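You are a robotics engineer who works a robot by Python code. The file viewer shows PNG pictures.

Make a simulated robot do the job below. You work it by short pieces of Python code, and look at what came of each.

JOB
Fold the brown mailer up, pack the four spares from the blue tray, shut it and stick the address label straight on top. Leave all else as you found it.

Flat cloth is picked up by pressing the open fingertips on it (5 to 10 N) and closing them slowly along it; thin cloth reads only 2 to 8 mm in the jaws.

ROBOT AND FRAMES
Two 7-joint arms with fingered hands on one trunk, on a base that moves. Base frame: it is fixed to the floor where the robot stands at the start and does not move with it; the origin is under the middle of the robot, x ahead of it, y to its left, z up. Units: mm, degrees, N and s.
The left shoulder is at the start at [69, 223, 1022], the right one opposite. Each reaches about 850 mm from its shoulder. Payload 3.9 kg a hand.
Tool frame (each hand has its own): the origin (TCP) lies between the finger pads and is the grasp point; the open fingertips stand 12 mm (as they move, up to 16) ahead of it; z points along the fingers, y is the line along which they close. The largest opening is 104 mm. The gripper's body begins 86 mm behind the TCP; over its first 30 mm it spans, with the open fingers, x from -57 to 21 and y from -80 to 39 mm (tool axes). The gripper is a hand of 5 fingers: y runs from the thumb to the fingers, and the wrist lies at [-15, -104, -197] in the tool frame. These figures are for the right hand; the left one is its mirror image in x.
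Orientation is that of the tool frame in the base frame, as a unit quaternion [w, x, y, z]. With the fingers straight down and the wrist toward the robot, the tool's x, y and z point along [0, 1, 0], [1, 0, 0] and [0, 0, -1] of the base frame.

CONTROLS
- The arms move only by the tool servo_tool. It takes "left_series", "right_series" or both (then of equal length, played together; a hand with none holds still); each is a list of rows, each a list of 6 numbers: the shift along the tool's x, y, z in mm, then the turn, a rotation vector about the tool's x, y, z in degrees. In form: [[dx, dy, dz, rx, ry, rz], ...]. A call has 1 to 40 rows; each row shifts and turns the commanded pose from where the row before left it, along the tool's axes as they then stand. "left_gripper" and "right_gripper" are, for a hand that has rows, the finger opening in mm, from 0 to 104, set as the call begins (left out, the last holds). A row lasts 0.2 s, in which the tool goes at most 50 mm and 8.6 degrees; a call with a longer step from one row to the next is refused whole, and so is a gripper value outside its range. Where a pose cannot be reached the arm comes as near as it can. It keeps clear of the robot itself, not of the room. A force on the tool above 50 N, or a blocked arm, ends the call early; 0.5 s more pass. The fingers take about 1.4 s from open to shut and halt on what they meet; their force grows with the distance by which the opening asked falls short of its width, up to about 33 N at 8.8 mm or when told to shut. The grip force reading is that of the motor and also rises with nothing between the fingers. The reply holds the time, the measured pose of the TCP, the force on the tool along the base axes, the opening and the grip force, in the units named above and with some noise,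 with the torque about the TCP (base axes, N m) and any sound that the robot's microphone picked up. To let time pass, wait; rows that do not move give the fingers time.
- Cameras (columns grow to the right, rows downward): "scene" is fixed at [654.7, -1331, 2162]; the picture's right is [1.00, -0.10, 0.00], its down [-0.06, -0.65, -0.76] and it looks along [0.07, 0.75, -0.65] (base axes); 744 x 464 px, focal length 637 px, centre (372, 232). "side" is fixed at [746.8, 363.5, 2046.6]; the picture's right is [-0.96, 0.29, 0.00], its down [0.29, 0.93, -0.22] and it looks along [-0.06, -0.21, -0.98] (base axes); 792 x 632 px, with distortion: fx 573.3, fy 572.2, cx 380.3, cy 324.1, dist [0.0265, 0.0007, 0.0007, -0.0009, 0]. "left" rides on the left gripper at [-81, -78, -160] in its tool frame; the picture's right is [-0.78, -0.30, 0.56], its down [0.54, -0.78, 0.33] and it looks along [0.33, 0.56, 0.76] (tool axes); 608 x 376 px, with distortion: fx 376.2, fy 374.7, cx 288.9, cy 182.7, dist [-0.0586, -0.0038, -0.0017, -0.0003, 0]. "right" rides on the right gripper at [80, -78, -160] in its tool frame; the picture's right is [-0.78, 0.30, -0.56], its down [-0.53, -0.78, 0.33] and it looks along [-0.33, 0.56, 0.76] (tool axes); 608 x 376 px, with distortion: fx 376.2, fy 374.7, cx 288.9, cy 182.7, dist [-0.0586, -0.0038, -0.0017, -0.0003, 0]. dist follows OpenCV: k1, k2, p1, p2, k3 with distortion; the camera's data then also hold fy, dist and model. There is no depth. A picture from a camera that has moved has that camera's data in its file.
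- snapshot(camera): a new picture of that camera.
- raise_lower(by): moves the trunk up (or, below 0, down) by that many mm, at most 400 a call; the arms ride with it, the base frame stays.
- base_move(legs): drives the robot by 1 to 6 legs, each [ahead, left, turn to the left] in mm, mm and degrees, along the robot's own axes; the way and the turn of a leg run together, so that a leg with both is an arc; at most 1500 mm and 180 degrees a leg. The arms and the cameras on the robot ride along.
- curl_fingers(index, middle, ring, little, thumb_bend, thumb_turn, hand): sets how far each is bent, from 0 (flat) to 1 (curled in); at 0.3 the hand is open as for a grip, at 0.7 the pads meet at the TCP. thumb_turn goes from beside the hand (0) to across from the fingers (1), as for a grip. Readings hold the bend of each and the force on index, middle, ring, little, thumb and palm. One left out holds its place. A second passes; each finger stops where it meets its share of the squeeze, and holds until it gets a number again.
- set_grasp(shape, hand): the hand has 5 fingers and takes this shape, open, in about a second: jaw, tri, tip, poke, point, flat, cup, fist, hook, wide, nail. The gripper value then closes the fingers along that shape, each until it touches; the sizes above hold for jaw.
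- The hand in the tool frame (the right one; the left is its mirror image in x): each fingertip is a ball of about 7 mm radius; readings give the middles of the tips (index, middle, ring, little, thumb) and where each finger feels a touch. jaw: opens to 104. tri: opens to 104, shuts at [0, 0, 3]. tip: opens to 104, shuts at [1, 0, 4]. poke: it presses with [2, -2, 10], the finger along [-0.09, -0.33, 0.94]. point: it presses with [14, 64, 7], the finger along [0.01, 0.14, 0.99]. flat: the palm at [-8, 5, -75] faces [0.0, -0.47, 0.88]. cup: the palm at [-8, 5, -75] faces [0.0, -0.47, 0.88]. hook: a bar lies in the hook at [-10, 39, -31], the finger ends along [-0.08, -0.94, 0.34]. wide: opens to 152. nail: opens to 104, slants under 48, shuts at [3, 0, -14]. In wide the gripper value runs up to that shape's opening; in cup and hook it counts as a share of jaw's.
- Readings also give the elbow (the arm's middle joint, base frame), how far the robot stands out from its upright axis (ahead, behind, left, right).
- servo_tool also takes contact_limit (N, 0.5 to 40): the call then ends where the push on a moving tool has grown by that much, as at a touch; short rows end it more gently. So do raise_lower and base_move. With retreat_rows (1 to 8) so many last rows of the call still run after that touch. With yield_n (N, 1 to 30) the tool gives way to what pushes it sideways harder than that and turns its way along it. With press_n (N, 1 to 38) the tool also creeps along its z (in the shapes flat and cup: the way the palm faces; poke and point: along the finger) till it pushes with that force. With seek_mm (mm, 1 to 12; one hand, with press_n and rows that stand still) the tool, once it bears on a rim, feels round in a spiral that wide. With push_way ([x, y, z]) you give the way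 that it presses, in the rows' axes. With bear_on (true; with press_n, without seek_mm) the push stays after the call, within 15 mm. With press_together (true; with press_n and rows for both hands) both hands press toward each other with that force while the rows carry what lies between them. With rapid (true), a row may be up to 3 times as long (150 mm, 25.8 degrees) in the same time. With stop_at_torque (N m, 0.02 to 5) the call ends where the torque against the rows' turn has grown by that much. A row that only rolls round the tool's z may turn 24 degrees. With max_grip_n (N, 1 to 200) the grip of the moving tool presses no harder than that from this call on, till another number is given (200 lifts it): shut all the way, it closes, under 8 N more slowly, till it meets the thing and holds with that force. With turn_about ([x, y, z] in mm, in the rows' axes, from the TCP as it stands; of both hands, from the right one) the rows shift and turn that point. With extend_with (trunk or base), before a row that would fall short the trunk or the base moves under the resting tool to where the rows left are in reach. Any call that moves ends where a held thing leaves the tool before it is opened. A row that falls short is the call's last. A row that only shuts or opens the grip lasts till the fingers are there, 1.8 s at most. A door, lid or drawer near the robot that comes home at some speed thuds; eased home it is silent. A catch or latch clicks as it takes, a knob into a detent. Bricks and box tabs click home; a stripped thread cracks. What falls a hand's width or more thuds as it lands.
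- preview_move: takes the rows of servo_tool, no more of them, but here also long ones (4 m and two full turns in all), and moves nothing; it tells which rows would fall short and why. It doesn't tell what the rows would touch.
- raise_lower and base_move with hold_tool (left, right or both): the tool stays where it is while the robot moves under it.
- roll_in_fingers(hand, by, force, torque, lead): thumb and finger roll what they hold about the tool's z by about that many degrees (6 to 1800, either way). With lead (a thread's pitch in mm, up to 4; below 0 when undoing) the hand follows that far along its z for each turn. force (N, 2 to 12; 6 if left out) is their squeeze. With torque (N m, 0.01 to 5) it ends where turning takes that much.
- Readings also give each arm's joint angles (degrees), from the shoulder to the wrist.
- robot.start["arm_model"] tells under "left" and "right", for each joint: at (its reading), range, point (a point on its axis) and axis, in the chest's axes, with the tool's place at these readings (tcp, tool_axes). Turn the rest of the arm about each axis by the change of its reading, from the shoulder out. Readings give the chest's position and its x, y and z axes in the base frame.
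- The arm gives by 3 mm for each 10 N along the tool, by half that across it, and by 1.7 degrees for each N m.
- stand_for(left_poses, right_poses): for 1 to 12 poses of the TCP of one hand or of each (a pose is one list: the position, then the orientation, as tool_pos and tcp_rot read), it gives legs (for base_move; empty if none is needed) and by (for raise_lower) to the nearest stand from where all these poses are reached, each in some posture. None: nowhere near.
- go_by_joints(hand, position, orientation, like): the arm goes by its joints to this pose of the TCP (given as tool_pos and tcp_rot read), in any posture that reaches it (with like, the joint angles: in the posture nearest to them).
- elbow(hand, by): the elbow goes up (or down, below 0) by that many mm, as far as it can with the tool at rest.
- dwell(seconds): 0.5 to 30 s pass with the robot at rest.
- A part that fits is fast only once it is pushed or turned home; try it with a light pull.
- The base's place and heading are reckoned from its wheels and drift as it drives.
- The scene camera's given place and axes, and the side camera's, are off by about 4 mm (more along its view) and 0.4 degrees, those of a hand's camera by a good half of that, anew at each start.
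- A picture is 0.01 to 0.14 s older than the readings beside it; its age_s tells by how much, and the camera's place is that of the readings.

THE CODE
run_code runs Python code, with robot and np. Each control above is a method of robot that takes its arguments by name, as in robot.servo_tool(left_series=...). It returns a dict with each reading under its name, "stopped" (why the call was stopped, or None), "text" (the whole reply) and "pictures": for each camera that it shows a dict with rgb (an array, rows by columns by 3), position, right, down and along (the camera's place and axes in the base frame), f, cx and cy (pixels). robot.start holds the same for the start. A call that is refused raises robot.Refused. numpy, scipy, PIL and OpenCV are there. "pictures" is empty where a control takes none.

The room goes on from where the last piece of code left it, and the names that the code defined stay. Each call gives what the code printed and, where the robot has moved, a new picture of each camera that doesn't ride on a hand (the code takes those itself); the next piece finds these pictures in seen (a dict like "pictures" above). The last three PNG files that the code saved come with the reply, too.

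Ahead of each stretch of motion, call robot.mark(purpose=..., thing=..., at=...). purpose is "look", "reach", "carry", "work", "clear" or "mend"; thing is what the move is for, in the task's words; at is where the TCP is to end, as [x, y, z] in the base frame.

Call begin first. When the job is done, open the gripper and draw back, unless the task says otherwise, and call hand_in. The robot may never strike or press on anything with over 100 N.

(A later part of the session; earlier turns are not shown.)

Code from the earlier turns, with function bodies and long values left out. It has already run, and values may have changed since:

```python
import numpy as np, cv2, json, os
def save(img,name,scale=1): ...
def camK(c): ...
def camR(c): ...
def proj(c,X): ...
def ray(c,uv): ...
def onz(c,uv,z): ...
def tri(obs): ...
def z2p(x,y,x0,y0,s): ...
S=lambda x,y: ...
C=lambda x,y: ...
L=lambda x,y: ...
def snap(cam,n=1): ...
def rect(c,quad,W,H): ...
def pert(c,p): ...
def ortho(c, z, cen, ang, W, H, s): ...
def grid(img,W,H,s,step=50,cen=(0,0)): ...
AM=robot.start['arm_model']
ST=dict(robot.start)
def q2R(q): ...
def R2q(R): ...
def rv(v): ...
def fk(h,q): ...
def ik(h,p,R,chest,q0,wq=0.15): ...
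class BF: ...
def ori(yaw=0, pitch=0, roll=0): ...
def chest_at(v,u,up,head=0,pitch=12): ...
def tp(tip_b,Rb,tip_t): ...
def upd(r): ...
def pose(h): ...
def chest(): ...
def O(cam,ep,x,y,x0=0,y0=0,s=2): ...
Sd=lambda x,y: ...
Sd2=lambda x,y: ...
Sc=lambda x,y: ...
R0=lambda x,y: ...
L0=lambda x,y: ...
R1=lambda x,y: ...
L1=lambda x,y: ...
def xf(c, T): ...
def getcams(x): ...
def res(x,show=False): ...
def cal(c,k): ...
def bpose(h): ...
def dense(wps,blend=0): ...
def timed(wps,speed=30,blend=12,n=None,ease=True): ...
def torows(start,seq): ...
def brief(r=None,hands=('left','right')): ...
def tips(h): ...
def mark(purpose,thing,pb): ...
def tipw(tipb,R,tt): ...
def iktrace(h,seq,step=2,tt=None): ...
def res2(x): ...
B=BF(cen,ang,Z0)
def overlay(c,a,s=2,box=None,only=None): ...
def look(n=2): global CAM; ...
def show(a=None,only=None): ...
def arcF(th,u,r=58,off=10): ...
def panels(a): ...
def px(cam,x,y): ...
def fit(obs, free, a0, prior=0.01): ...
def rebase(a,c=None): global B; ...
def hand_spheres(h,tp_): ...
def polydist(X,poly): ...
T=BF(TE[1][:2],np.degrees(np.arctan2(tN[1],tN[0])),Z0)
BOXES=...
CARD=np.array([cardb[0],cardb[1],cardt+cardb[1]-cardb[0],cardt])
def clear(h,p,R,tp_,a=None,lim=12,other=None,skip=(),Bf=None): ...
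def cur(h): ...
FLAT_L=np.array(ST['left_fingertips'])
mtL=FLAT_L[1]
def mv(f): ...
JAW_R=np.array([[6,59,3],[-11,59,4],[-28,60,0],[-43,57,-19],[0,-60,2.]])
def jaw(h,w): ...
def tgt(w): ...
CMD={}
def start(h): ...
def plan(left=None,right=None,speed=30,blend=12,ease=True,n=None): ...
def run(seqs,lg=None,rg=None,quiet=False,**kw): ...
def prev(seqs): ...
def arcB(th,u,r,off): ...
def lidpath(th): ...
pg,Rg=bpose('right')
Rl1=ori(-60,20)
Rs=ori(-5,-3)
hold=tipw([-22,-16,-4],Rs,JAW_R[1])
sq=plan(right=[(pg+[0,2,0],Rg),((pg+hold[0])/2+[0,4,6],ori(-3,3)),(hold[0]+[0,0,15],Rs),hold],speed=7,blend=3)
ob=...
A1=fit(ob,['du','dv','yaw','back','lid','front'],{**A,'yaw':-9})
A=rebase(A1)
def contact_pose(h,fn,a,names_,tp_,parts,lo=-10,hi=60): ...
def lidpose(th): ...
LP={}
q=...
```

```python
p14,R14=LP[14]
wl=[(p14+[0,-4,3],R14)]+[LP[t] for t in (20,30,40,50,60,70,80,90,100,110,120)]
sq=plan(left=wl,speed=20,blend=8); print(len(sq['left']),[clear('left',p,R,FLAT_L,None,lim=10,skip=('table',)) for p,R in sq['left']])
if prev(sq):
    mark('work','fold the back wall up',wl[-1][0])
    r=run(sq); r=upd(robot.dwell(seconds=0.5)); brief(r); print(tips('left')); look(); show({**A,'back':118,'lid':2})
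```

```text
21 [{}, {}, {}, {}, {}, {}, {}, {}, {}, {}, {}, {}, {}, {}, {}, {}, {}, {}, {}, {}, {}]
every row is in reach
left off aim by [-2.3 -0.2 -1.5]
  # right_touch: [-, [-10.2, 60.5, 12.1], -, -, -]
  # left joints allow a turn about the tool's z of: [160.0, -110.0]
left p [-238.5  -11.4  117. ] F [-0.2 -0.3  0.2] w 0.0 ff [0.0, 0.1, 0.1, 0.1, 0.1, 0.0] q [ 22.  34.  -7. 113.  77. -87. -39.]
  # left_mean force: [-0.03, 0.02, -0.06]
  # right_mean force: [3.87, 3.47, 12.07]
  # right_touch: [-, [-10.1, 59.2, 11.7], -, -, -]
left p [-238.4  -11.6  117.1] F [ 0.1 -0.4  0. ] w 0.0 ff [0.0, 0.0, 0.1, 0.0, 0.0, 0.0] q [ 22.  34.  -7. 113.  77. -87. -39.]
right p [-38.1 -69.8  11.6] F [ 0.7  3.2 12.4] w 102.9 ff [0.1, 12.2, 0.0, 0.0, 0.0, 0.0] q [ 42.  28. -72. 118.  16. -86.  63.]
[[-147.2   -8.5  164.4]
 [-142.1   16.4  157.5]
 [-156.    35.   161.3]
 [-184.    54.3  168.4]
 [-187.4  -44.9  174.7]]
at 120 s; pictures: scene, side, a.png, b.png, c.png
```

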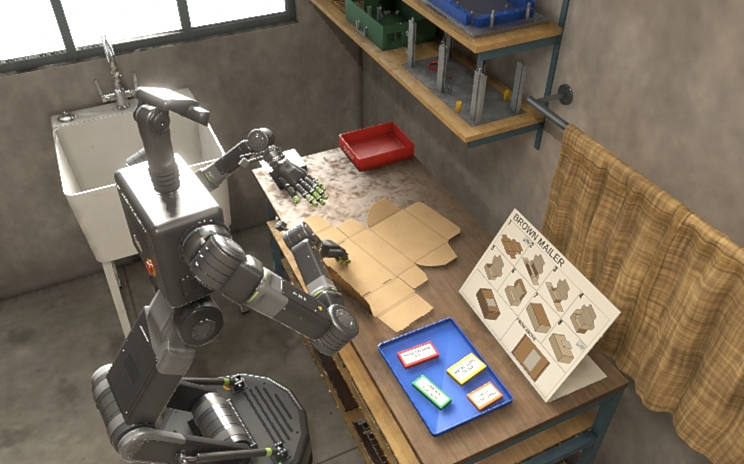

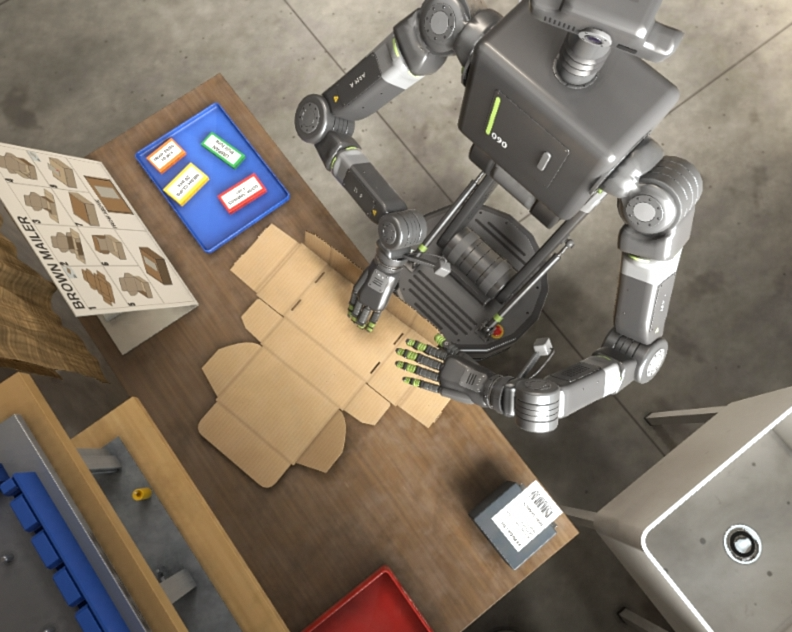

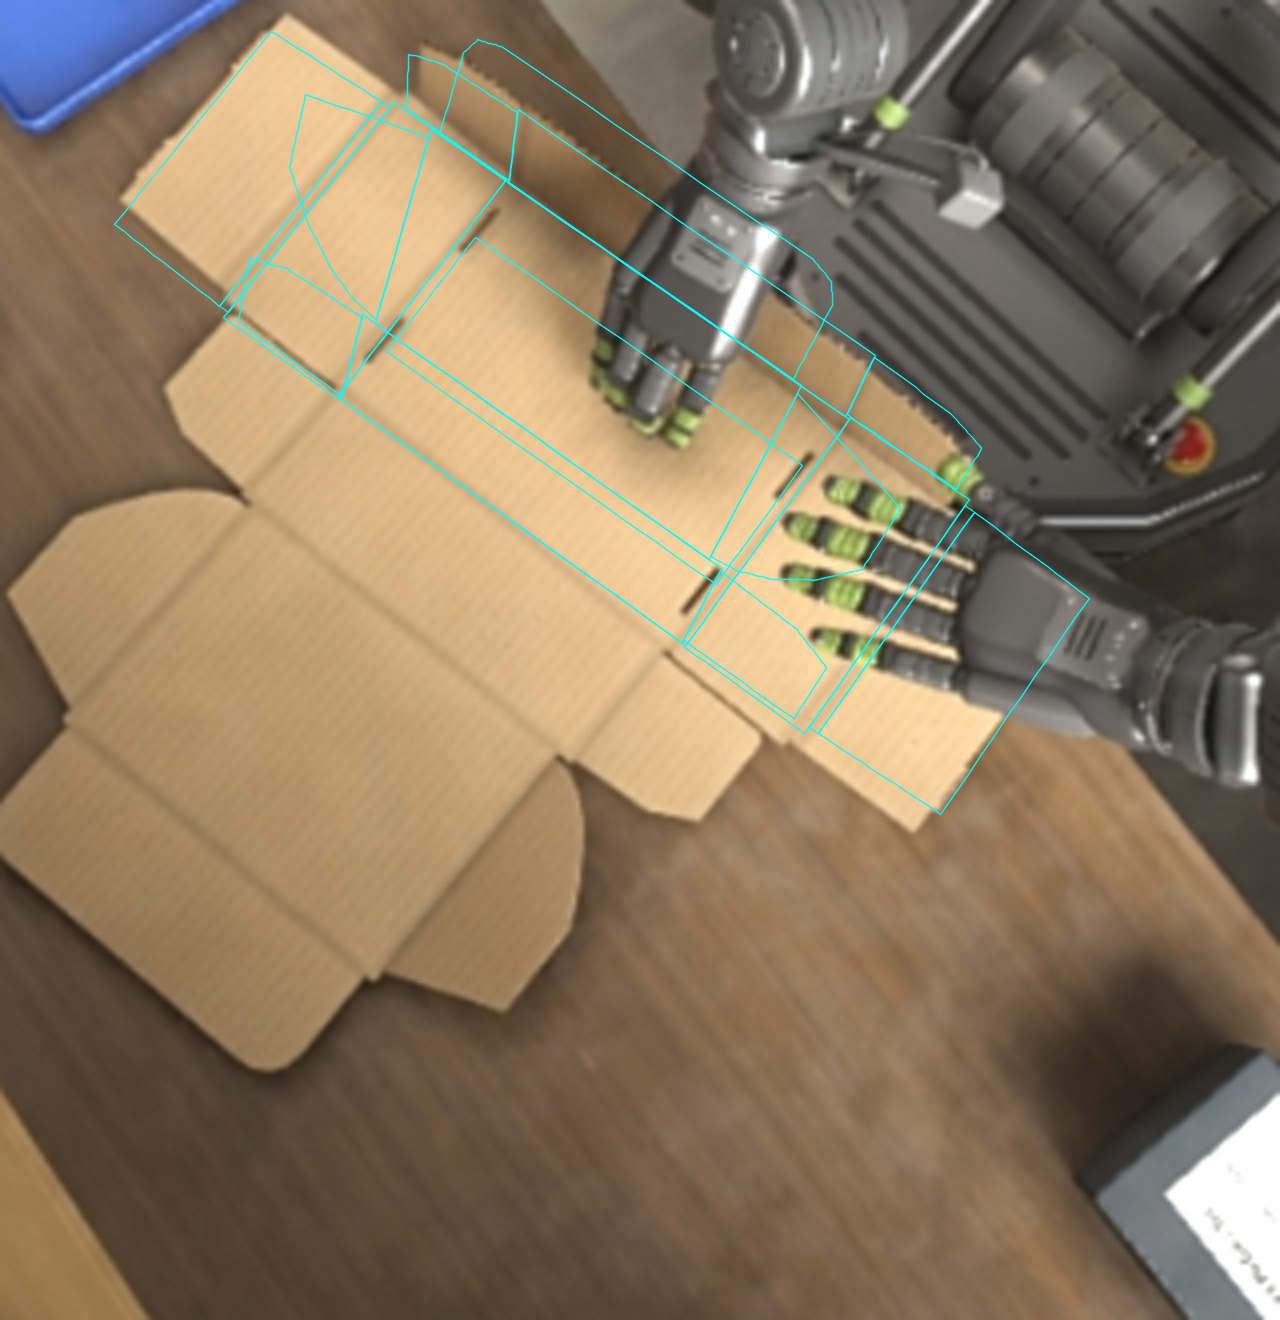

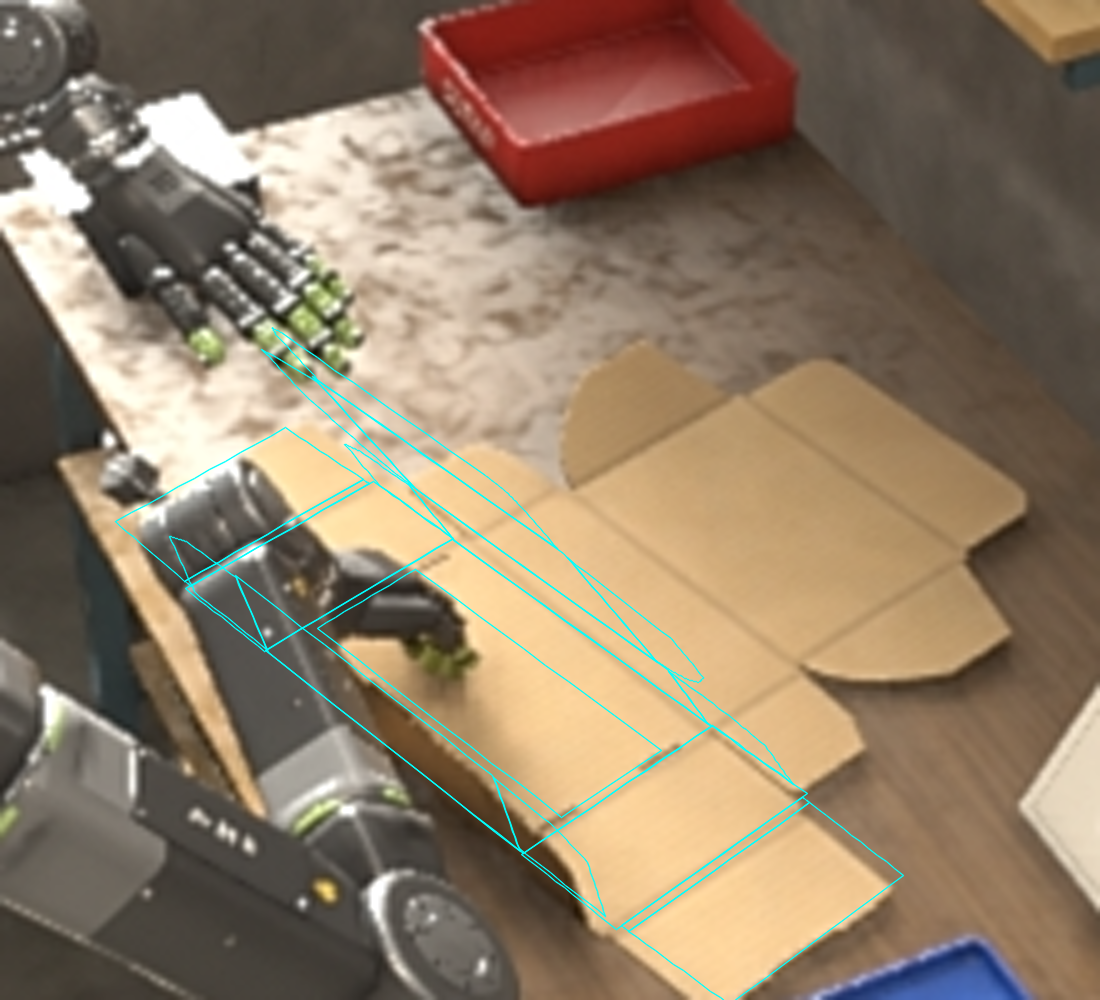

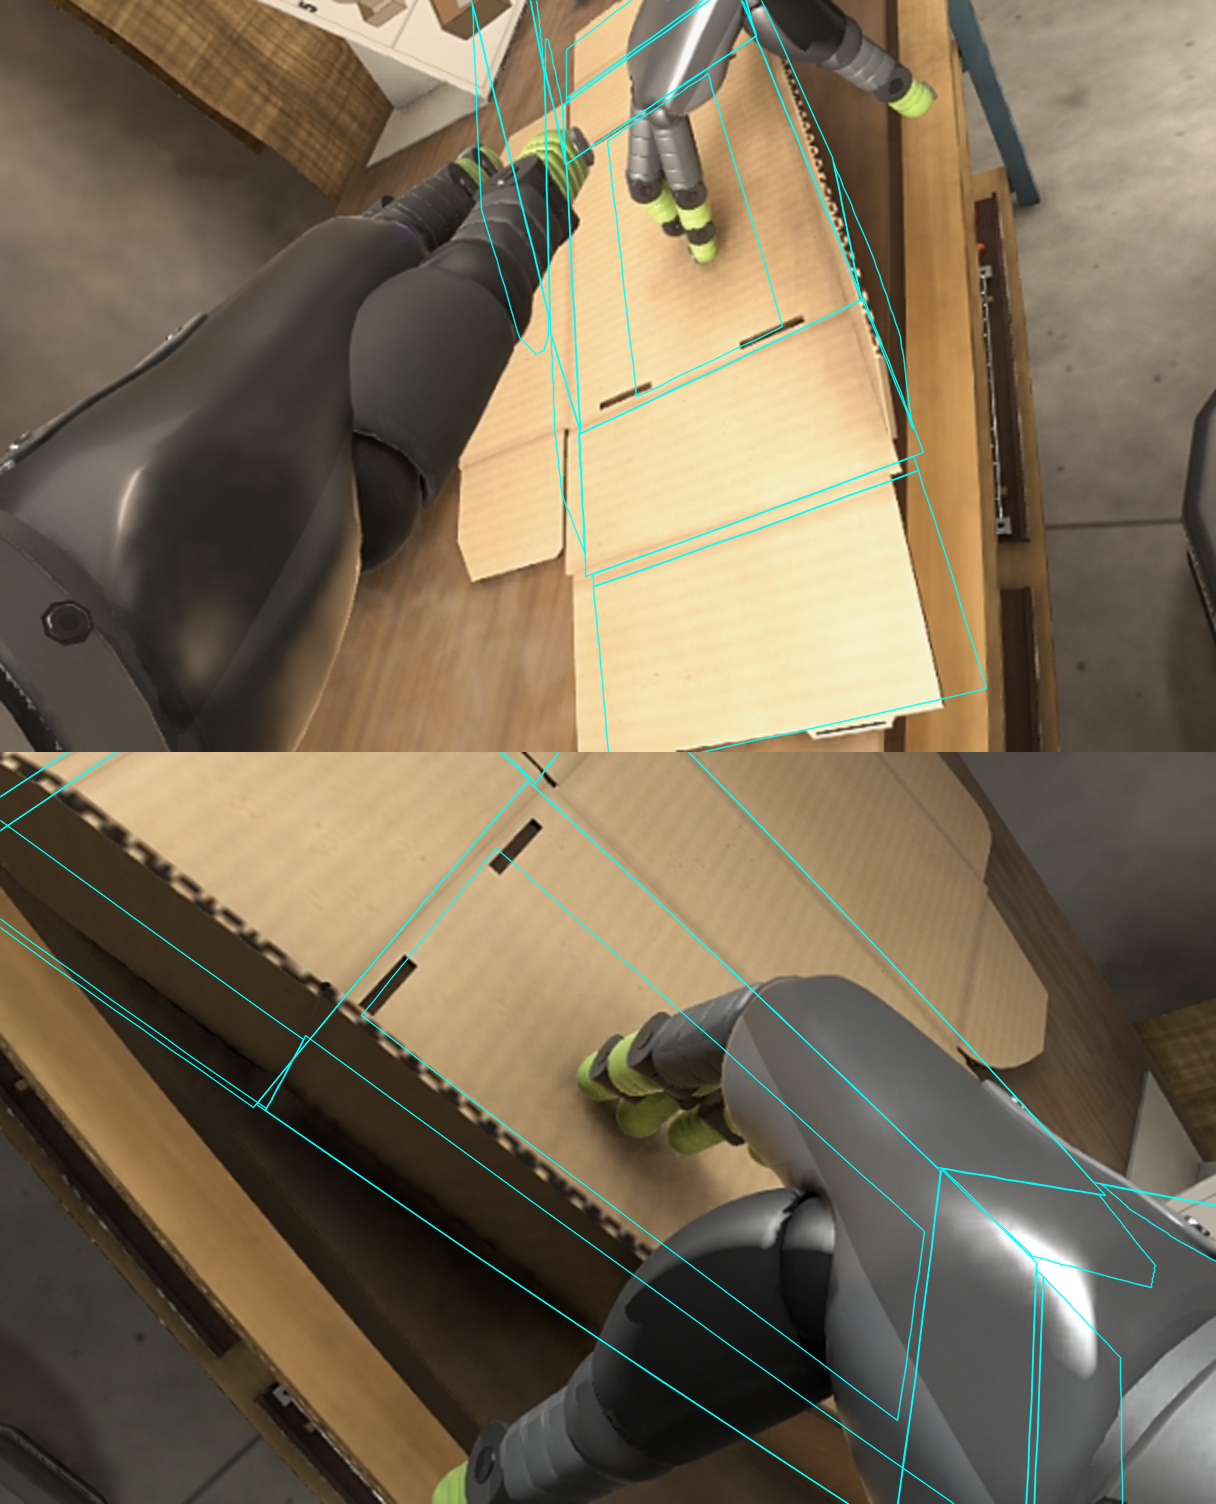

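```python
ob=[('side','base',3,666,653),('side','inR',2,119,202),('side','inR',1,286,13),('side','base',2,338,388),('side','inL',2,915,833),('side','wingL',5,507,1012),('side','lid',3,374,981),('side','lid',2,63,720),('side','wingR',5,6,594),
('scene','inR',2,893,893),('scene','wingR',5,1012,634),('scene','wingL',5,645,342),('scene','lid',2,968,556),('scene','lid',3,742,394),('scene','inL',2,304,424),('left','inL',1,943,707),('left','backL',2,472,580),('left','base',3,567,429),('right','base',3,555,785),('right','front',(2,3),200,910)]
A1=fit(ob,['du','dv','yaw','back','lid','front','wingL'],{**A,'yaw':-2,'wingL':25}); A=rebase(A1); print(panels(A)['wingL'],T.l(B.o),B.ang-T.ang)
def lidpose(th,wing=60):
    f=np.clip((th-10)/60,0,1); g=np.clip((th-90)/50,0,1)
    R=ori(-66-20*f+10*g,22-0*f-12*g)
    return contact_pose('left',lambda off:tipw(arcB(th,-82,172-4*f,off),R,mtL),{**A,'back':th,'lid':0},['lid'],FLAT_L,['index','middle','ring'])
def wingneed(p,R,th):
    for w in range(0,100,5):
        c=clear('left',p,R,FLAT_L,{**A,'back':th,'lid':0,'wingL':w},lim=0)
        if not any('wingL' in k and v<-1 for k,v in c.items()): return w
q=np.array(ST['left_joint angles']); LP={}
for th in [9,14,20,30,40,50,60,70,80,90,100,110,120,130,140,150]:
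    (p,R),off=lidpose(th); LP[th]=(p,R); q,e,ea,pp=ik('left',B.w(p),B.R@R,chest(),q)
    a={**A,'back':th,'lid':0}
    print(th,off,np.round(p+R@mtL),np.round(q),round(e),'wing',wingneed(p,R,th),clear('left',p,R,FLAT_L,a,lim=12,other=cur('right'),skip=('table','wingL','lid')))
```

```text
{'front': 73.6, 'du': 2.1, 'dv': 1.7, 'yaw': -2.9, 'back': 2.6, 'lid': -0.9, 'frontL': 0, 'frontR': 0, 'rx': 0, 'dz': 0, 'wingL': 20.2}
res [0.8 0.5 0.8 1.4 0.4 0.1 0.4 0.5 0.7 0.5 0.2 0.8 0.3 0.6 1.2 4.4 0.2 0.4 3.  0. ]
frame [731.9  81.3 823.7] 34.9
[[-107.   156.9    3.6]
 [-121.1  159.8    8.9]
 [-138.   170.6   15.4]
 [-154.9  189.4   22.2]
 [-171.3  218.2   29.1]
 [-171.3  271.2   30.7]
 [-107.   296.9    7.8]] [632.4 119.2   0. ] 14.835921633658685
9 28.0 [-82. 251.  -1.] [  59.    6.   -7.    9.   77.  -57. -100.] 1 wing 20 {}
14 30.0 [-82. 250.  12.] [ 60.   6.  -8.   9.  77. -59. -99.] 1 wing 25 {}
20 31.5 [-82. 248.  29.] [ 60.   7. -10.  12.  78. -62. -96.] 0 wing 45 {}
30 34.0 [-82. 241.  56.] [ 59.   9. -16.  20.  80. -66. -91.] 0 wing 55 {}
40 37.0 [-82. 231.  81.] [ 59.  12. -22.  27.  84. -70. -87.] 0 wing 55 {}
50 38.0 [-82. 214. 105.] [ 58.  15. -27.  35.  89. -72. -82.] 0 wing 55 {}
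60 38.0 [-82. 194. 127.] [ 57.  19. -32.  43.  94. -74. -78.] 0 wing 50 {}
70 36.0 [-82. 168. 146.] [ 56.  23. -36.  51.  98. -75. -75.] 0 wing 50 {}
80 35.5 [-82. 141. 159.] [ 53.  28. -38.  64. 100. -73. -68.] 0 wing 50 {}
90 34.5 [-82. 111. 168.] [ 49.  33. -38.  75. 100. -70. -62.] 0 wing 55 {}
100 34.0 [-82.  81. 171.] [ 46.  38. -40.  87.  98. -66. -53.] 0 wing 55 {}
110 31.5 [-82.  49. 169.] [ 44.  44. -42.  98.  94. -62. -44.] 0 wing 0 {}
120 29.0 [-82.  18. 160.] [ 42.  48. -44. 108.  90. -59. -35.] 0 wing 0 {}
130 26.0 [-82. -12. 145.] [ 40.  52. -47. 116.  84. -55. -27.] 0 wing 0 {}
140 22.0 [-82. -38. 125.] [ 38.  55. -50. 122.  76. -53. -19.] 0 wing 0 {'thumb_tip/tuck': 11}
150 18.0 [-82. -60. 100.] [ 34.  56. -52. 124.  72. -49. -18.] 0 wing 0 {'thumb_tip/tuck': 11}
at 120 s; pictures: none, as the robot has not moved
```

```python
look(2); show(A)
print(bpose('left')[0],bpose('right')[0], tips('left').round(), tips('right').round())
print(ST['left_joint angles'],ST['right_joint angles'],chest())
print(np.array(AM['left']['range']),np.array(AM['right']['range']))
print(BOXES,CARD)
```

```text
[-239.5  -25.5  117.1] [-36.5 -73.4  11.6] [[-149.  -18.  164.]
 [-145.    7.  158.]
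 [-160.   25.  161.]
 [-189.   43.  168.]
 [-187.  -56.  175.]] [[ -50.  -16.    7.]
 [ -33.  -16.    6.]
 [ -16.  -11.   10.]
 [  -1.  -12.   30.]
 [ -29. -133.   10.]]
[21.6, 33.8, -7.2, 112.7, 77.3, -87.3, -39.0] [42.5, 27.5, -71.6, 118.5, 16.5, -86.1, 63.1] (array([ 278.9,  -99.8, 1205.6]), array([[ 0.9, -0.5,  0. ],
       [ 0.5,  0.9,  0. ],
       [-0. , -0. ,  1. ]]))
[[ -66.  170.]
 [ -23.  147.]
 [-147.  147.]
 [   2.  144.]
 [-164.  164.]
 [-115.  115.]
 [-172.  172.]] [[ -66.  170.]
 [ -23.  147.]
 [-147.  147.]
 [   2.  144.]
 [-164.  164.]
 [-115.  115.]
 [-172.  172.]]
{'table': ([0, 0, -40], [1311, 580, -3]), 'disp': ([np.float64(42.7732381074636), np.float64(14.511828939342672), -3], [np.float64(164.82661122747425), np.float64(157.43947529697354), 74]), 'tray': ([np.float64(937.0275679492748), np.float64(52.066533450573736), -3], [np.float64(1237.3538966299425), np.float64(276.1814717457423), 24]), 'shelf': ([-100, 468, 345], [1000, 700, 390]), 'scrap': ([-10, 370, -3], [200, 600, 65])} [[ 858.7  359.3   -3. ]
 [1280.4  352.    -3. ]
 [1280.2  499.9  260.6]
 [ 858.5  507.2  260.6]]
at 120 s; pictures: a.png, b.png, c.png
```

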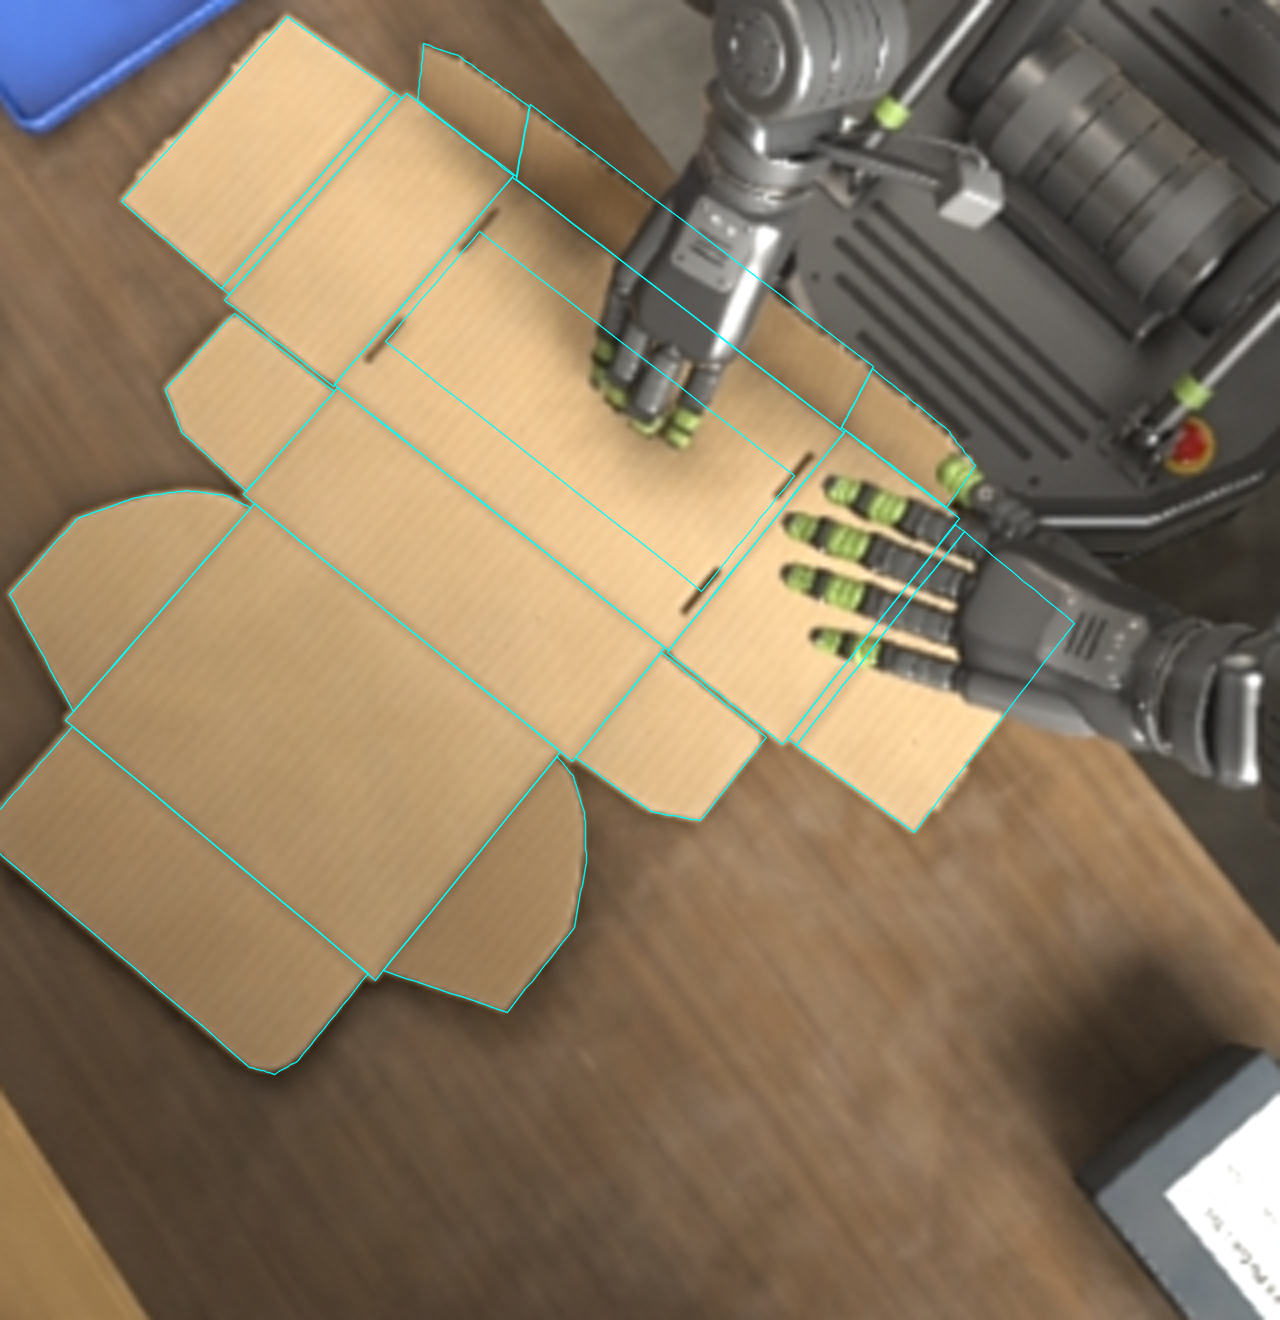

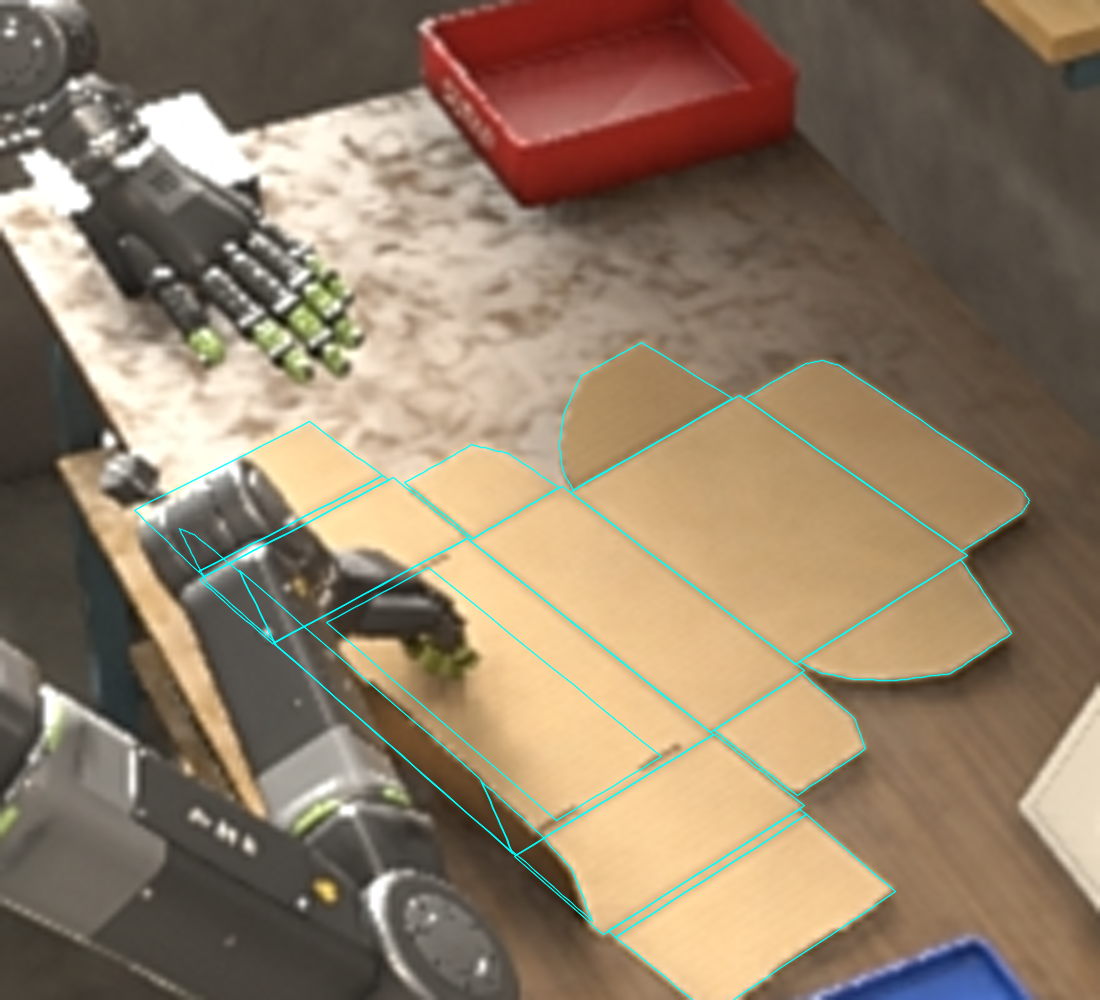

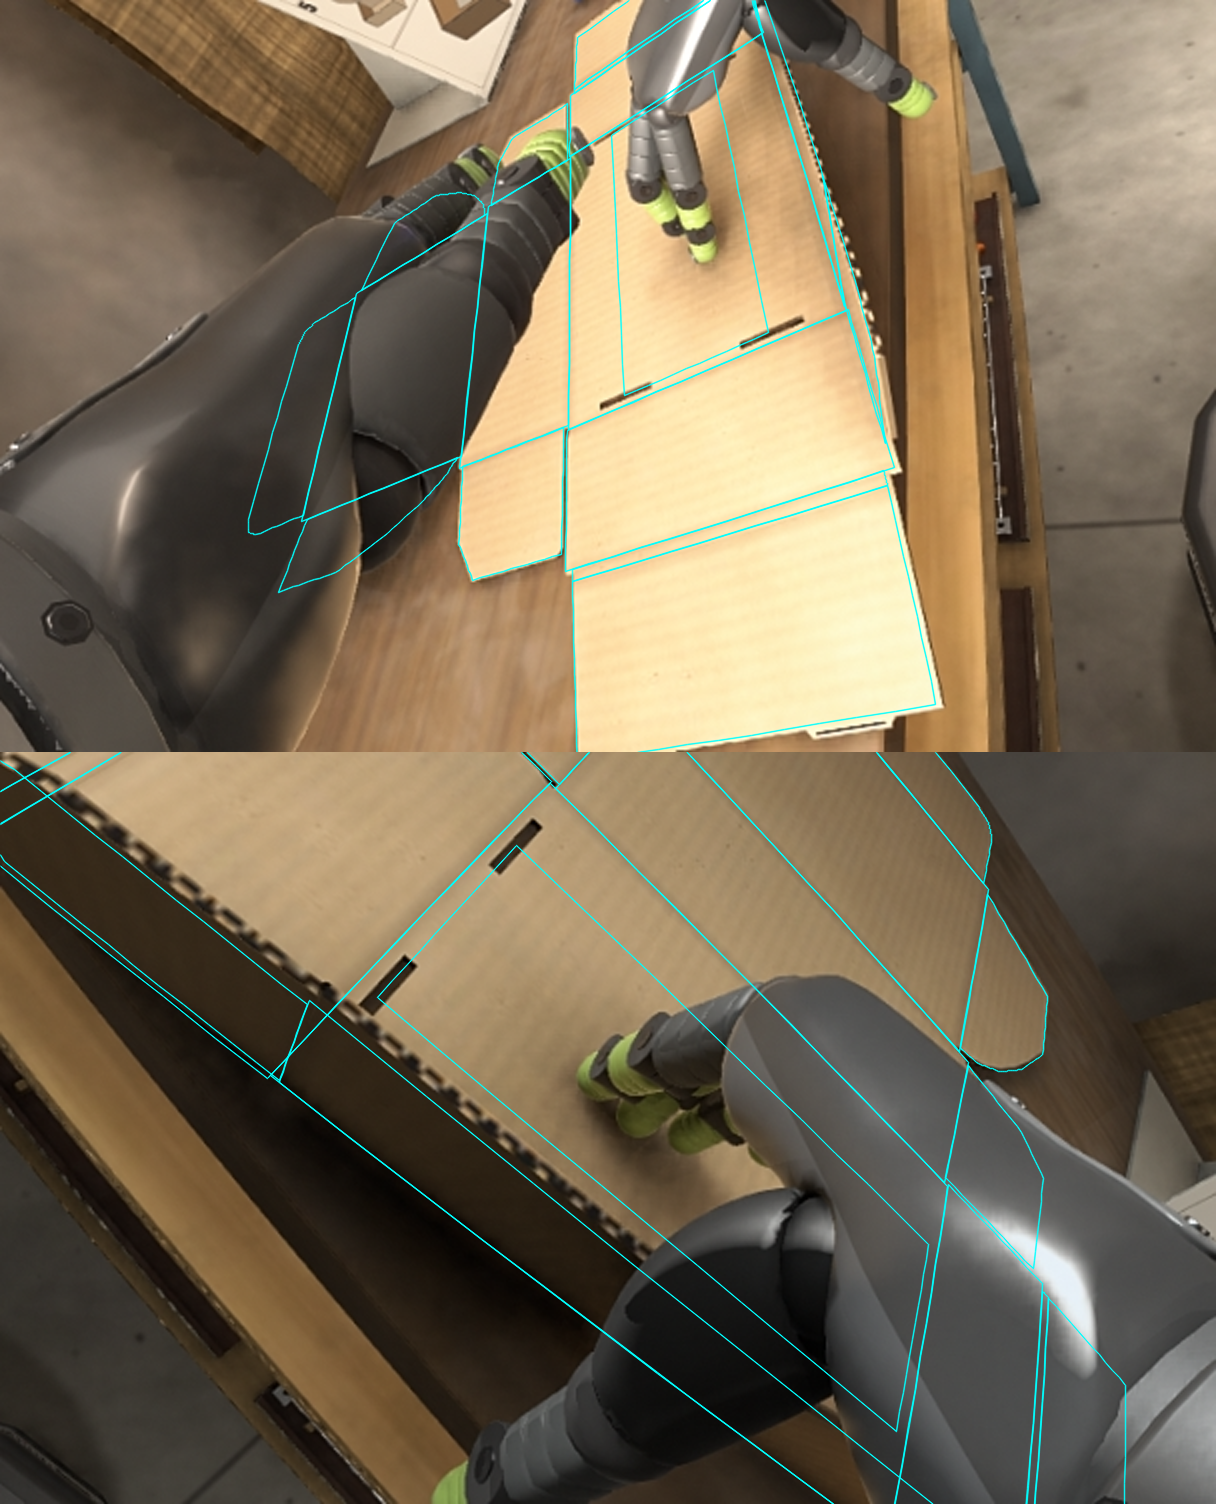

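```python
print(FLAT_L,mtL)
q=np.array(ST['left_joint angles'],float)
for yaw in(-45,-55,-66):
  for pitch in (12,18):
    for tp in ((-215,222,9),(-150,228,7),(-84,232,7)):
        p,R=tipw(tp,ori(yaw,pitch),mtL)
        qq,e,ea,pp=ik('left',B.w(p),B.R@R,chest(),q)
        print(yaw,pitch,tp,np.round(qq),round(e),clear('left',p,R,FLAT_L,{**A,'wingL':60,'back':6},lim=10))
```

```text
[[-12.2  96.1 -25.4]
 [ 11.2 106.1 -19.6]
 [ 32.   96.5 -24.2]
 [ 55.8  74.2 -36.2]
 [-41.3  55.7 -47.1]] [ 11.2 106.1 -19.6]
-45 12 (-215, 222, 9) [ 29.  26. -16.  74.  60. -55. -40.] 0 {'middle_tip/table': 4, 'ring_tip/table': 7, 'index_tip/table': 8}
-45 12 (-150, 228, 7) [ 31.  21. -22.  73.  53. -52. -33.] 0 {'middle_tip/table': 2, 'ring_tip/table': 5, 'index_tip/table': 6, 'thumb_tip/backL': 7}
-45 12 (-84, 232, 7) [ 35.  15. -28.  70.  46. -49. -25.] 0 {'middle/wingL': -10, 'middle_tip/lid': -9, 'index_tip/lid': -7, 'ring_tip/wingL': -6, 'ring/wingL': -6, 'index/wingL': -6}
-45 18 (-215, 222, 9) [ 26.  24. -13.  71.  65. -50. -49.] 0 {'middle_tip/table': 4, 'ring_tip/table': 6, 'index_tip/table': 7}
-45 18 (-150, 228, 7) [ 28.  20. -19.  71.  58. -46. -41.] 0 {'thumb_tip/backL': 1, 'middle_tip/table': 2, 'thumb/backL': 4, 'ring_tip/table': 4, 'index_tip/table': 5, 'little_tip/table': 8}
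-45 18 (-84, 232, 7) [ 32.  15. -25.  69.  51. -42. -33.] 0 {'index/wingL': -12, 'middle/wingL': -10, 'index_tip/lid': -8, 'middle_tip/lid': -8, 'middle/lid': -7, 'ring_tip/wingL': -5}
-55 12 (-215, 222, 9) [ 35.  26. -17.  62.  71. -61. -58.] 0 {'middle_tip/table': 4, 'ring_tip/table': 7, 'index_tip/table': 8}
-55 12 (-150, 228, 7) [ 37.  21. -22.  62.  66. -57. -51.] 0 {'middle_tip/table': 2, 'ring_tip/table': 5, 'index_tip/table': 6, 'thumb_tip/backL': 7}
-55 12 (-84, 232, 7) [ 40.  16. -28.  60.  61. -53. -45.] 0 {'middle/wingL': -10, 'middle_tip/lid': -9, 'index/wingL': -9, 'index_tip/lid': -7, 'ring_tip/wingL': -7, 'ring/wingL': -6}
-55 18 (-215, 222, 9) [ 33.  24. -12.  59.  76. -58. -66.] 0 {'wrist/disp': -2, 'middle_tip/table': 4, 'ring_tip/table': 6, 'index_tip/table': 7}
-55 18 (-150, 228, 7) [ 35.  20. -18.  59.  71. -53. -60.] 0 {'thumb_tip/backL': 2, 'middle_tip/table': 2, 'ring_tip/table': 4, 'index_tip/table': 5, 'thumb/backL': 8, 'little_tip/table': 8}
-55 18 (-84, 232, 7) [ 38.  15. -24.  58.  67. -48. -54.] 0 {'index/wingL': -11, 'middle/wingL': -11, 'index_tip/lid': -8, 'middle_tip/lid': -8, 'middle/lid': -7, 'ring_tip/lid': -5}
-66 12 (-215, 222, 9) [ 46.  24. -18.  42.  77. -69. -78.] 0 {'middle_tip/table': 4, 'ring_tip/table': 7, 'index_tip/table': 8}
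-66 12 (-150, 228, 7) [ 47.  19. -21.  44.  74. -64. -72.] 0 {'middle_tip/table': 2, 'ring_tip/table': 5, 'index_tip/table': 6}
-66 12 (-84, 232, 7) [ 49.  13. -26.  43.  72. -60. -67.] 0 {'middle/wingL': -11, 'index/wingL': -9, 'middle_tip/lid': -8, 'ring_tip/wingL': -8, 'ring_tip/lid': -7, 'index_tip/lid': -7}
-66 18 (-215, 222, 9) [ 46.  22. -12.  37.  81. -69. -86.] 0 {'wrist/disp': -16, 'flange/disp': -2, 'middle_tip/table': 4, 'ring_tip/table': 6, 'index_tip/table': 7}
-66 18 (-150, 228, 7) [ 46.  17. -16.  39.  78. -64. -81.] 0 {'middle_tip/table': 2, 'ring_tip/table': 4, 'index_tip/table': 5, 'little_tip/table': 8, 'thumb_tip/backL': 9}
-66 18 (-84, 232, 7) [ 47.  12. -21.  39.  77. -58. -77.] 0 {'index/wingL': -10, 'middle/wingL': -9, 'middle/lid': -8, 'index_tip/lid': -8, 'thumb_tip/wingL': -8, 'middle_tip/lid': -7}
at 120 s; pictures: none, as the robot has not moved
```

```python
for k,v in ST.items(): print(k,v)
q=np.array(ST['left_joint angles'],float)
for yaw in(-66,-72,-78):
  for pitch in (14,18):
    for tp in ((-188,236,9),(-100,238,7)):
        p,R=tipw(tp,ori(yaw,pitch),mtL)
        qq,e,ea,pp=ik('left',B.w(p),B.R@R,chest(),q)
        print(yaw,pitch,tp,np.round(qq),round(e),np.round(p+R@FLAT_L[4]),clear('left',p,R,FLAT_L,{**A,'wingL':55 if tp[0]>-150 else 20,'back':7 if tp[0]>-150 else 2.6},lim=10))
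```

```text
'along': array([ 0.6, -0.3, -0.8]), 'f': 376.2, 'cx': 288.9, 'cy': 182.7, 'fy': 374.7, 'dist': array([-0.1, -0. , -0. , -0. ,  0. ]), 'model': 'radial', 'age_s': 0.028, 'rgb': array([[[196, 166, 128],
        [199, 170, 132],
        [200, 172, 133],
        ...,
        [ 91,  71,  46],
        [ 96,  75,  49],
        [103,  82,  56]],

       [[195, 165, 128],
        [199, 171, 132],
        [200, 173, 133],
        ...,
        [107,  86,  59],
        [112,  90,  63],
        [112,  91,  63]],

       [[195, 166, 129],
        [201, 173, 135],
        [201, 174, 135],
        ...,
        [115,  93,  64],
        [112,  91,  61],
        [105,  84,  56]],

       ...,

       [[ 69,  66,  60],
        [ 71,  67,  62],
        [ 72,  68,  62],
        ...,
        [182, 184, 184],
        [182, 185, 185],
        [183, 186, 186]],

       [[ 71,  67,  61],
        [ 71,  67,  62],
        [ 70,  67,  61],
        ...,
        [182, 184, 185],
        [184, 186, 187],
        [184, 185, 187]],

       [[ 68,  64,  59],
        [ 70,  66,  61],
        [ 68,  65,  59],
        ...,
        [183, 186, 186],
        [185, 187, 188],
        [186, 188, 190]]], shape=(376, 608, 3), dtype=uint8)}, 'left': {'position': array([ 280.3,  406.9, 1249.1]), 'right': array([-0.3, -0.8, -0.6]), 'down': array([-0.8,  0.5, -0.3]), 'along': array([ 0.6,  0.3, -0.8]), 'f': 376.2, 'cx': 288.9, 'cy': 182.7, 'fy': 374.7, 'dist': array([-0.1, -0. , -0. , -0. ,  0. ]), 'model': 'radial', 'age_s': 0.027, 'rgb': array([[[161, 134,  98],
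        [102,  83,  59],
        [ 41,  33,  21],
        ...,
        [254, 254, 222],
        [255, 255, 223],
        [253, 255, 222]],

       [[131, 109,  81],
        [ 59,  45,  27],
        [ 34,  29,  20],
        ...,
        [255, 255, 222],
        [254, 255, 222],
        [255, 255, 223]],

       [[ 91,  78,  61],
        [ 39,  31,  22],
        [ 36,  32,  28],
        ...,
        [255, 255, 222],
        [255, 255, 222],
        [254, 255, 220]],

       ...,

       [[146, 133, 115],
        [145, 131, 113],
        [146, 132, 114],
        ...,
        [ 90,  82,  71],
        [ 90,  82,  70],
        [ 89,  81,  69]],

       [[148, 134, 116],
        [146, 133, 115],
        [147, 133, 116],
        ...,
        [ 89,  81,  70],
        [ 88,  80,  69],
        [ 88,  80,  69]],

       [[146, 133, 115],
        [147, 134, 116],
        [147, 134, 116],
        ...,
        [ 89,  80,  69],
        [ 89,  81,  70],
        [ 88,  81,  70]]], shape=(376, 608, 3), dtype=uint8)}, 'side': {'position': array([ 746.8,  363.5, 2046.6]), 'right': array([-1. ,  0.3,  0. ]), 'down': array([ 0.3,  0.9, -0.2]), 'along': array([-0.1, -0.2, -1. ]), 'f': 573.3, 'cx': 380.3, 'cy': 324.1, 'fy': 572.2, 'dist': array([ 0.,  0.,  0., -0.,  0.]), 'model': 'radial', 'age_s': 0.093, 'rgb': array([[[112, 108,  94],
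        [111, 107,  94],
        [109, 105,  92],
        ...,
        [221, 209, 183],
        [219, 207, 182],
        [218, 205, 181]],

       [[112, 108,  95],
        [109, 105,  93],
        [101,  97,  85],
        ...,
        [221, 208, 183],
        [219, 207, 182],
        [219, 206, 182]],

       [[103,  99,  87],
        [ 97,  92,  82],
        [ 89,  84,  74],
        ...,
        [220, 207, 183],
        [219, 206, 181],
        [218, 206, 181]],

       ...,

       [[ 69,  67,  66],
        [ 69,  67,  65],
        [ 71,  69,  67],
        ...,
        [110, 105,  94],
        [113, 108,  98],
        [115, 110, 100]],

       [[ 69,  67,  66],
        [ 70,  68,  66],
        [ 70,  69,  67],
        ...,
        [114, 109,  98],
        [115, 110, 100],
        [116, 111, 101]],

       [[ 69,  67,  67],
        [ 69,  68,  66],
        [ 69,  69,  66],
        ...,
        [117, 112, 102],
        [116, 111, 101],
        [118, 114, 103]]], shape=(632, 792, 3), dtype=uint8)}}
arm_model {'left': {'at': [24.79, 91.3, 41.62, 102.54, 95.09, -106.82, 13.94], 'range': [[-66.0, 170.0], [-23.0, 147.0], [-147.0, 147.0], [2.0, 144.0], [-164.0, 164.0], [-115.0, 115.0], [-172.0, 172.0]], 'point': [[38.6, 151.3, 0.7], [38.6, 220.9, 0.9], [37.6, 319.1, 3.1], [43.3, 548.0, 26.7], [82.7, 544.9, 117.2], [163.3, 496.9, 300.2], [204.8, 497.0, 264.1]], 'axis': [[0.0004, -1.0, -0.0021], [0.9073, -0.0005, 0.4204], [0.01, -0.9997, -0.0228], [0.9168, 0.0183, -0.3989], [-0.3918, 0.2335, -0.8899], [-0.1579, -0.97, -0.1849], [-0.7542, -0.0024, 0.6566]], 'slides': [False, False, False, False, False, False, False], 'tcp': [306.3, 482.5, 128.8], 'tool_axes': [[-0.0003, 1.0, 0.0034], [0.9783, -0.0004, 0.2072], [0.2072, 0.0033, -0.9783]]}, 'right': {'at': [123.52, 13.84, -65.55,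 104.16, -100.36, 113.15, -95.02], 'range': [[-66.0, 170.0], [-23.0, 147.0], [-147.0, 147.0], [2.0, 144.0], [-164.0, 164.0], [-115.0, 115.0], [-172.0, 172.0]], 'point': [[38.7, -155.7, 0.1], [38.8, -225.2, 0.0], [118.3, -248.8, 52.7], [302.8, -286.2, 185.1], [294.6, -198.0, 228.9], [244.4, -9.9, 295.1], [285.8, -9.8, 259.0]], 'axis': [[0.0004, -1.0, -0.0021], [0.5532, 0.002, -0.833], [0.8089, -0.24, 0.5367], [-0.5859, -0.4036, 0.7027], [-0.2443, 0.9148, 0.3217], [-0.6546, 0.0891, -0.7507], [0.7538, 0.0027, -0.6571]], 'slides': [False, False, False, False, False, False, False], 'tcp': [387.3, 5.7, 123.7], 'tool_axes': [[-0.001, 1.0, 0.0031], [0.9784, 0.0003, 0.2066], [0.2066, 0.0032, -0.9784]]}}
left joints allow a turn about the tool's z of [160.0, -110.0]
right joints allow a turn about the tool's z of [40.0, -230.0]
left_mean force [-0.03, 0.02, -0.06]
right_mean force [3.87, 3.47, 12.07]
right_still pressing with 6
right_touch [None, [-10.1, 59.2, 11.7], None, None, None]
left_touch [[-15.7, 99.3, -29.7], None, None, None, None]
-66 14 (-188, 236, 9) [ 49.  20. -17.  35.  77. -67. -81.] 0 [-217.  165.   23.] {'middle_tip/table': 4, 'ring_tip/table': 7, 'index_tip/table': 8, 'wrist/disp': 9}
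-66 14 (-100, 238, 7) [ 49.  13. -23.  38.  74. -60. -73.] 0 [-129.  167.   21.] {'index_tip/wingL': -8, 'index_tip/lid': -7, 'index/wingL': -5, 'middle_tip/lid': -4, 'middle_tip/wingL': -4, 'middle/wingL': -3}
-66 18 (-188, 236, 9) [ 50.  18. -13.  31.  79. -67. -87.] 0 [-218.  165.   20.] {'wrist/disp': -9, 'middle_tip/table': 4, 'ring_tip/table': 6, 'index_tip/table': 7}
-66 18 (-100, 238, 7) [ 49.  12. -19.  35.  77. -59. -80.] 0 [-130.  167.   18.] {'index_tip/lid': -7, 'index_tip/wingL': -7, 'middle_tip/lid': -4, 'middle_tip/wingL': -4, 'index/wingL': -3, 'middle/wingL': -2}
-72 14 (-188, 236, 9) [  63.   15.  -12.    8.   73.  -70. -100.] 2 [-225.  169.   23.] {'middle_tip/table': 4, 'wrist/disp': 5, 'ring_tip/table': 7, 'index_tip/table': 8}
-72 14 (-100, 238, 7) [ 61.   8. -16.  13.  74. -64. -92.] 0 [-137.  171.   21.] {'index_tip/wingL': -5, 'index_tip/lid': -4, 'middle_tip/lid': -4, 'middle_tip/wingL': -4, 'index/wingL': -2, 'middle/wingL': -2}
-72 18 (-188, 236, 9) [  61.   16.   -9.    8.   75.  -69. -103.] 4 [-225.  169.   20.] {'wrist/disp': -14, 'middle_tip/table': 4, 'ring_tip/table': 6, 'index_tip/table': 7}
-72 18 (-100, 238, 7) [ 62.   8. -11.   8.  75. -63. -99.] 2 [-137.  171.   18.] {'index_tip/lid': -4, 'index_tip/wingL': -4, 'middle_tip/lid': -3, 'middle_tip/wingL': -3, 'middle/wingL': -1, 'index/wingL': 0}
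-78 14 (-188, 236, 9) [  64.   15.  -14.    7.   74.  -71. -104.] 11 [-231.  173.   23.] {'middle_tip/table': 4, 'ring_tip/table': 7, 'index_tip/table': 8}
-78 14 (-100, 238, 7) [ 64.   8. -16.   7.  73. -65. -99.] 9 [-143.  175.   21.] {'middle_tip/lid': -4, 'middle_tip/wingL': -4, 'index_tip/lid': -3, 'index_tip/wingL': -3, 'middle/wingL': -2, 'index/wingL': 0}
-78 18 (-188, 236, 9) [  62.   16.  -12.    7.   77.  -70. -106.] 14 [-232.  173.   20.] {'wrist/disp': -6, 'middle_tip/table': 4, 'ring_tip/table': 6, 'index_tip/table': 7}
-78 18 (-100, 238, 7) [  63.    8.  -13.    7.   76.  -65. -102.] 12 [-144.  175.   18.] {'index_tip/lid': -3, 'middle_tip/lid': -3, 'index_tip/wingL': -3, 'middle_tip/wingL': -3, 'middle/wingL': 0, 'middle/lid': 2}
at 120 s; pictures: none, as the robot has not moved
```

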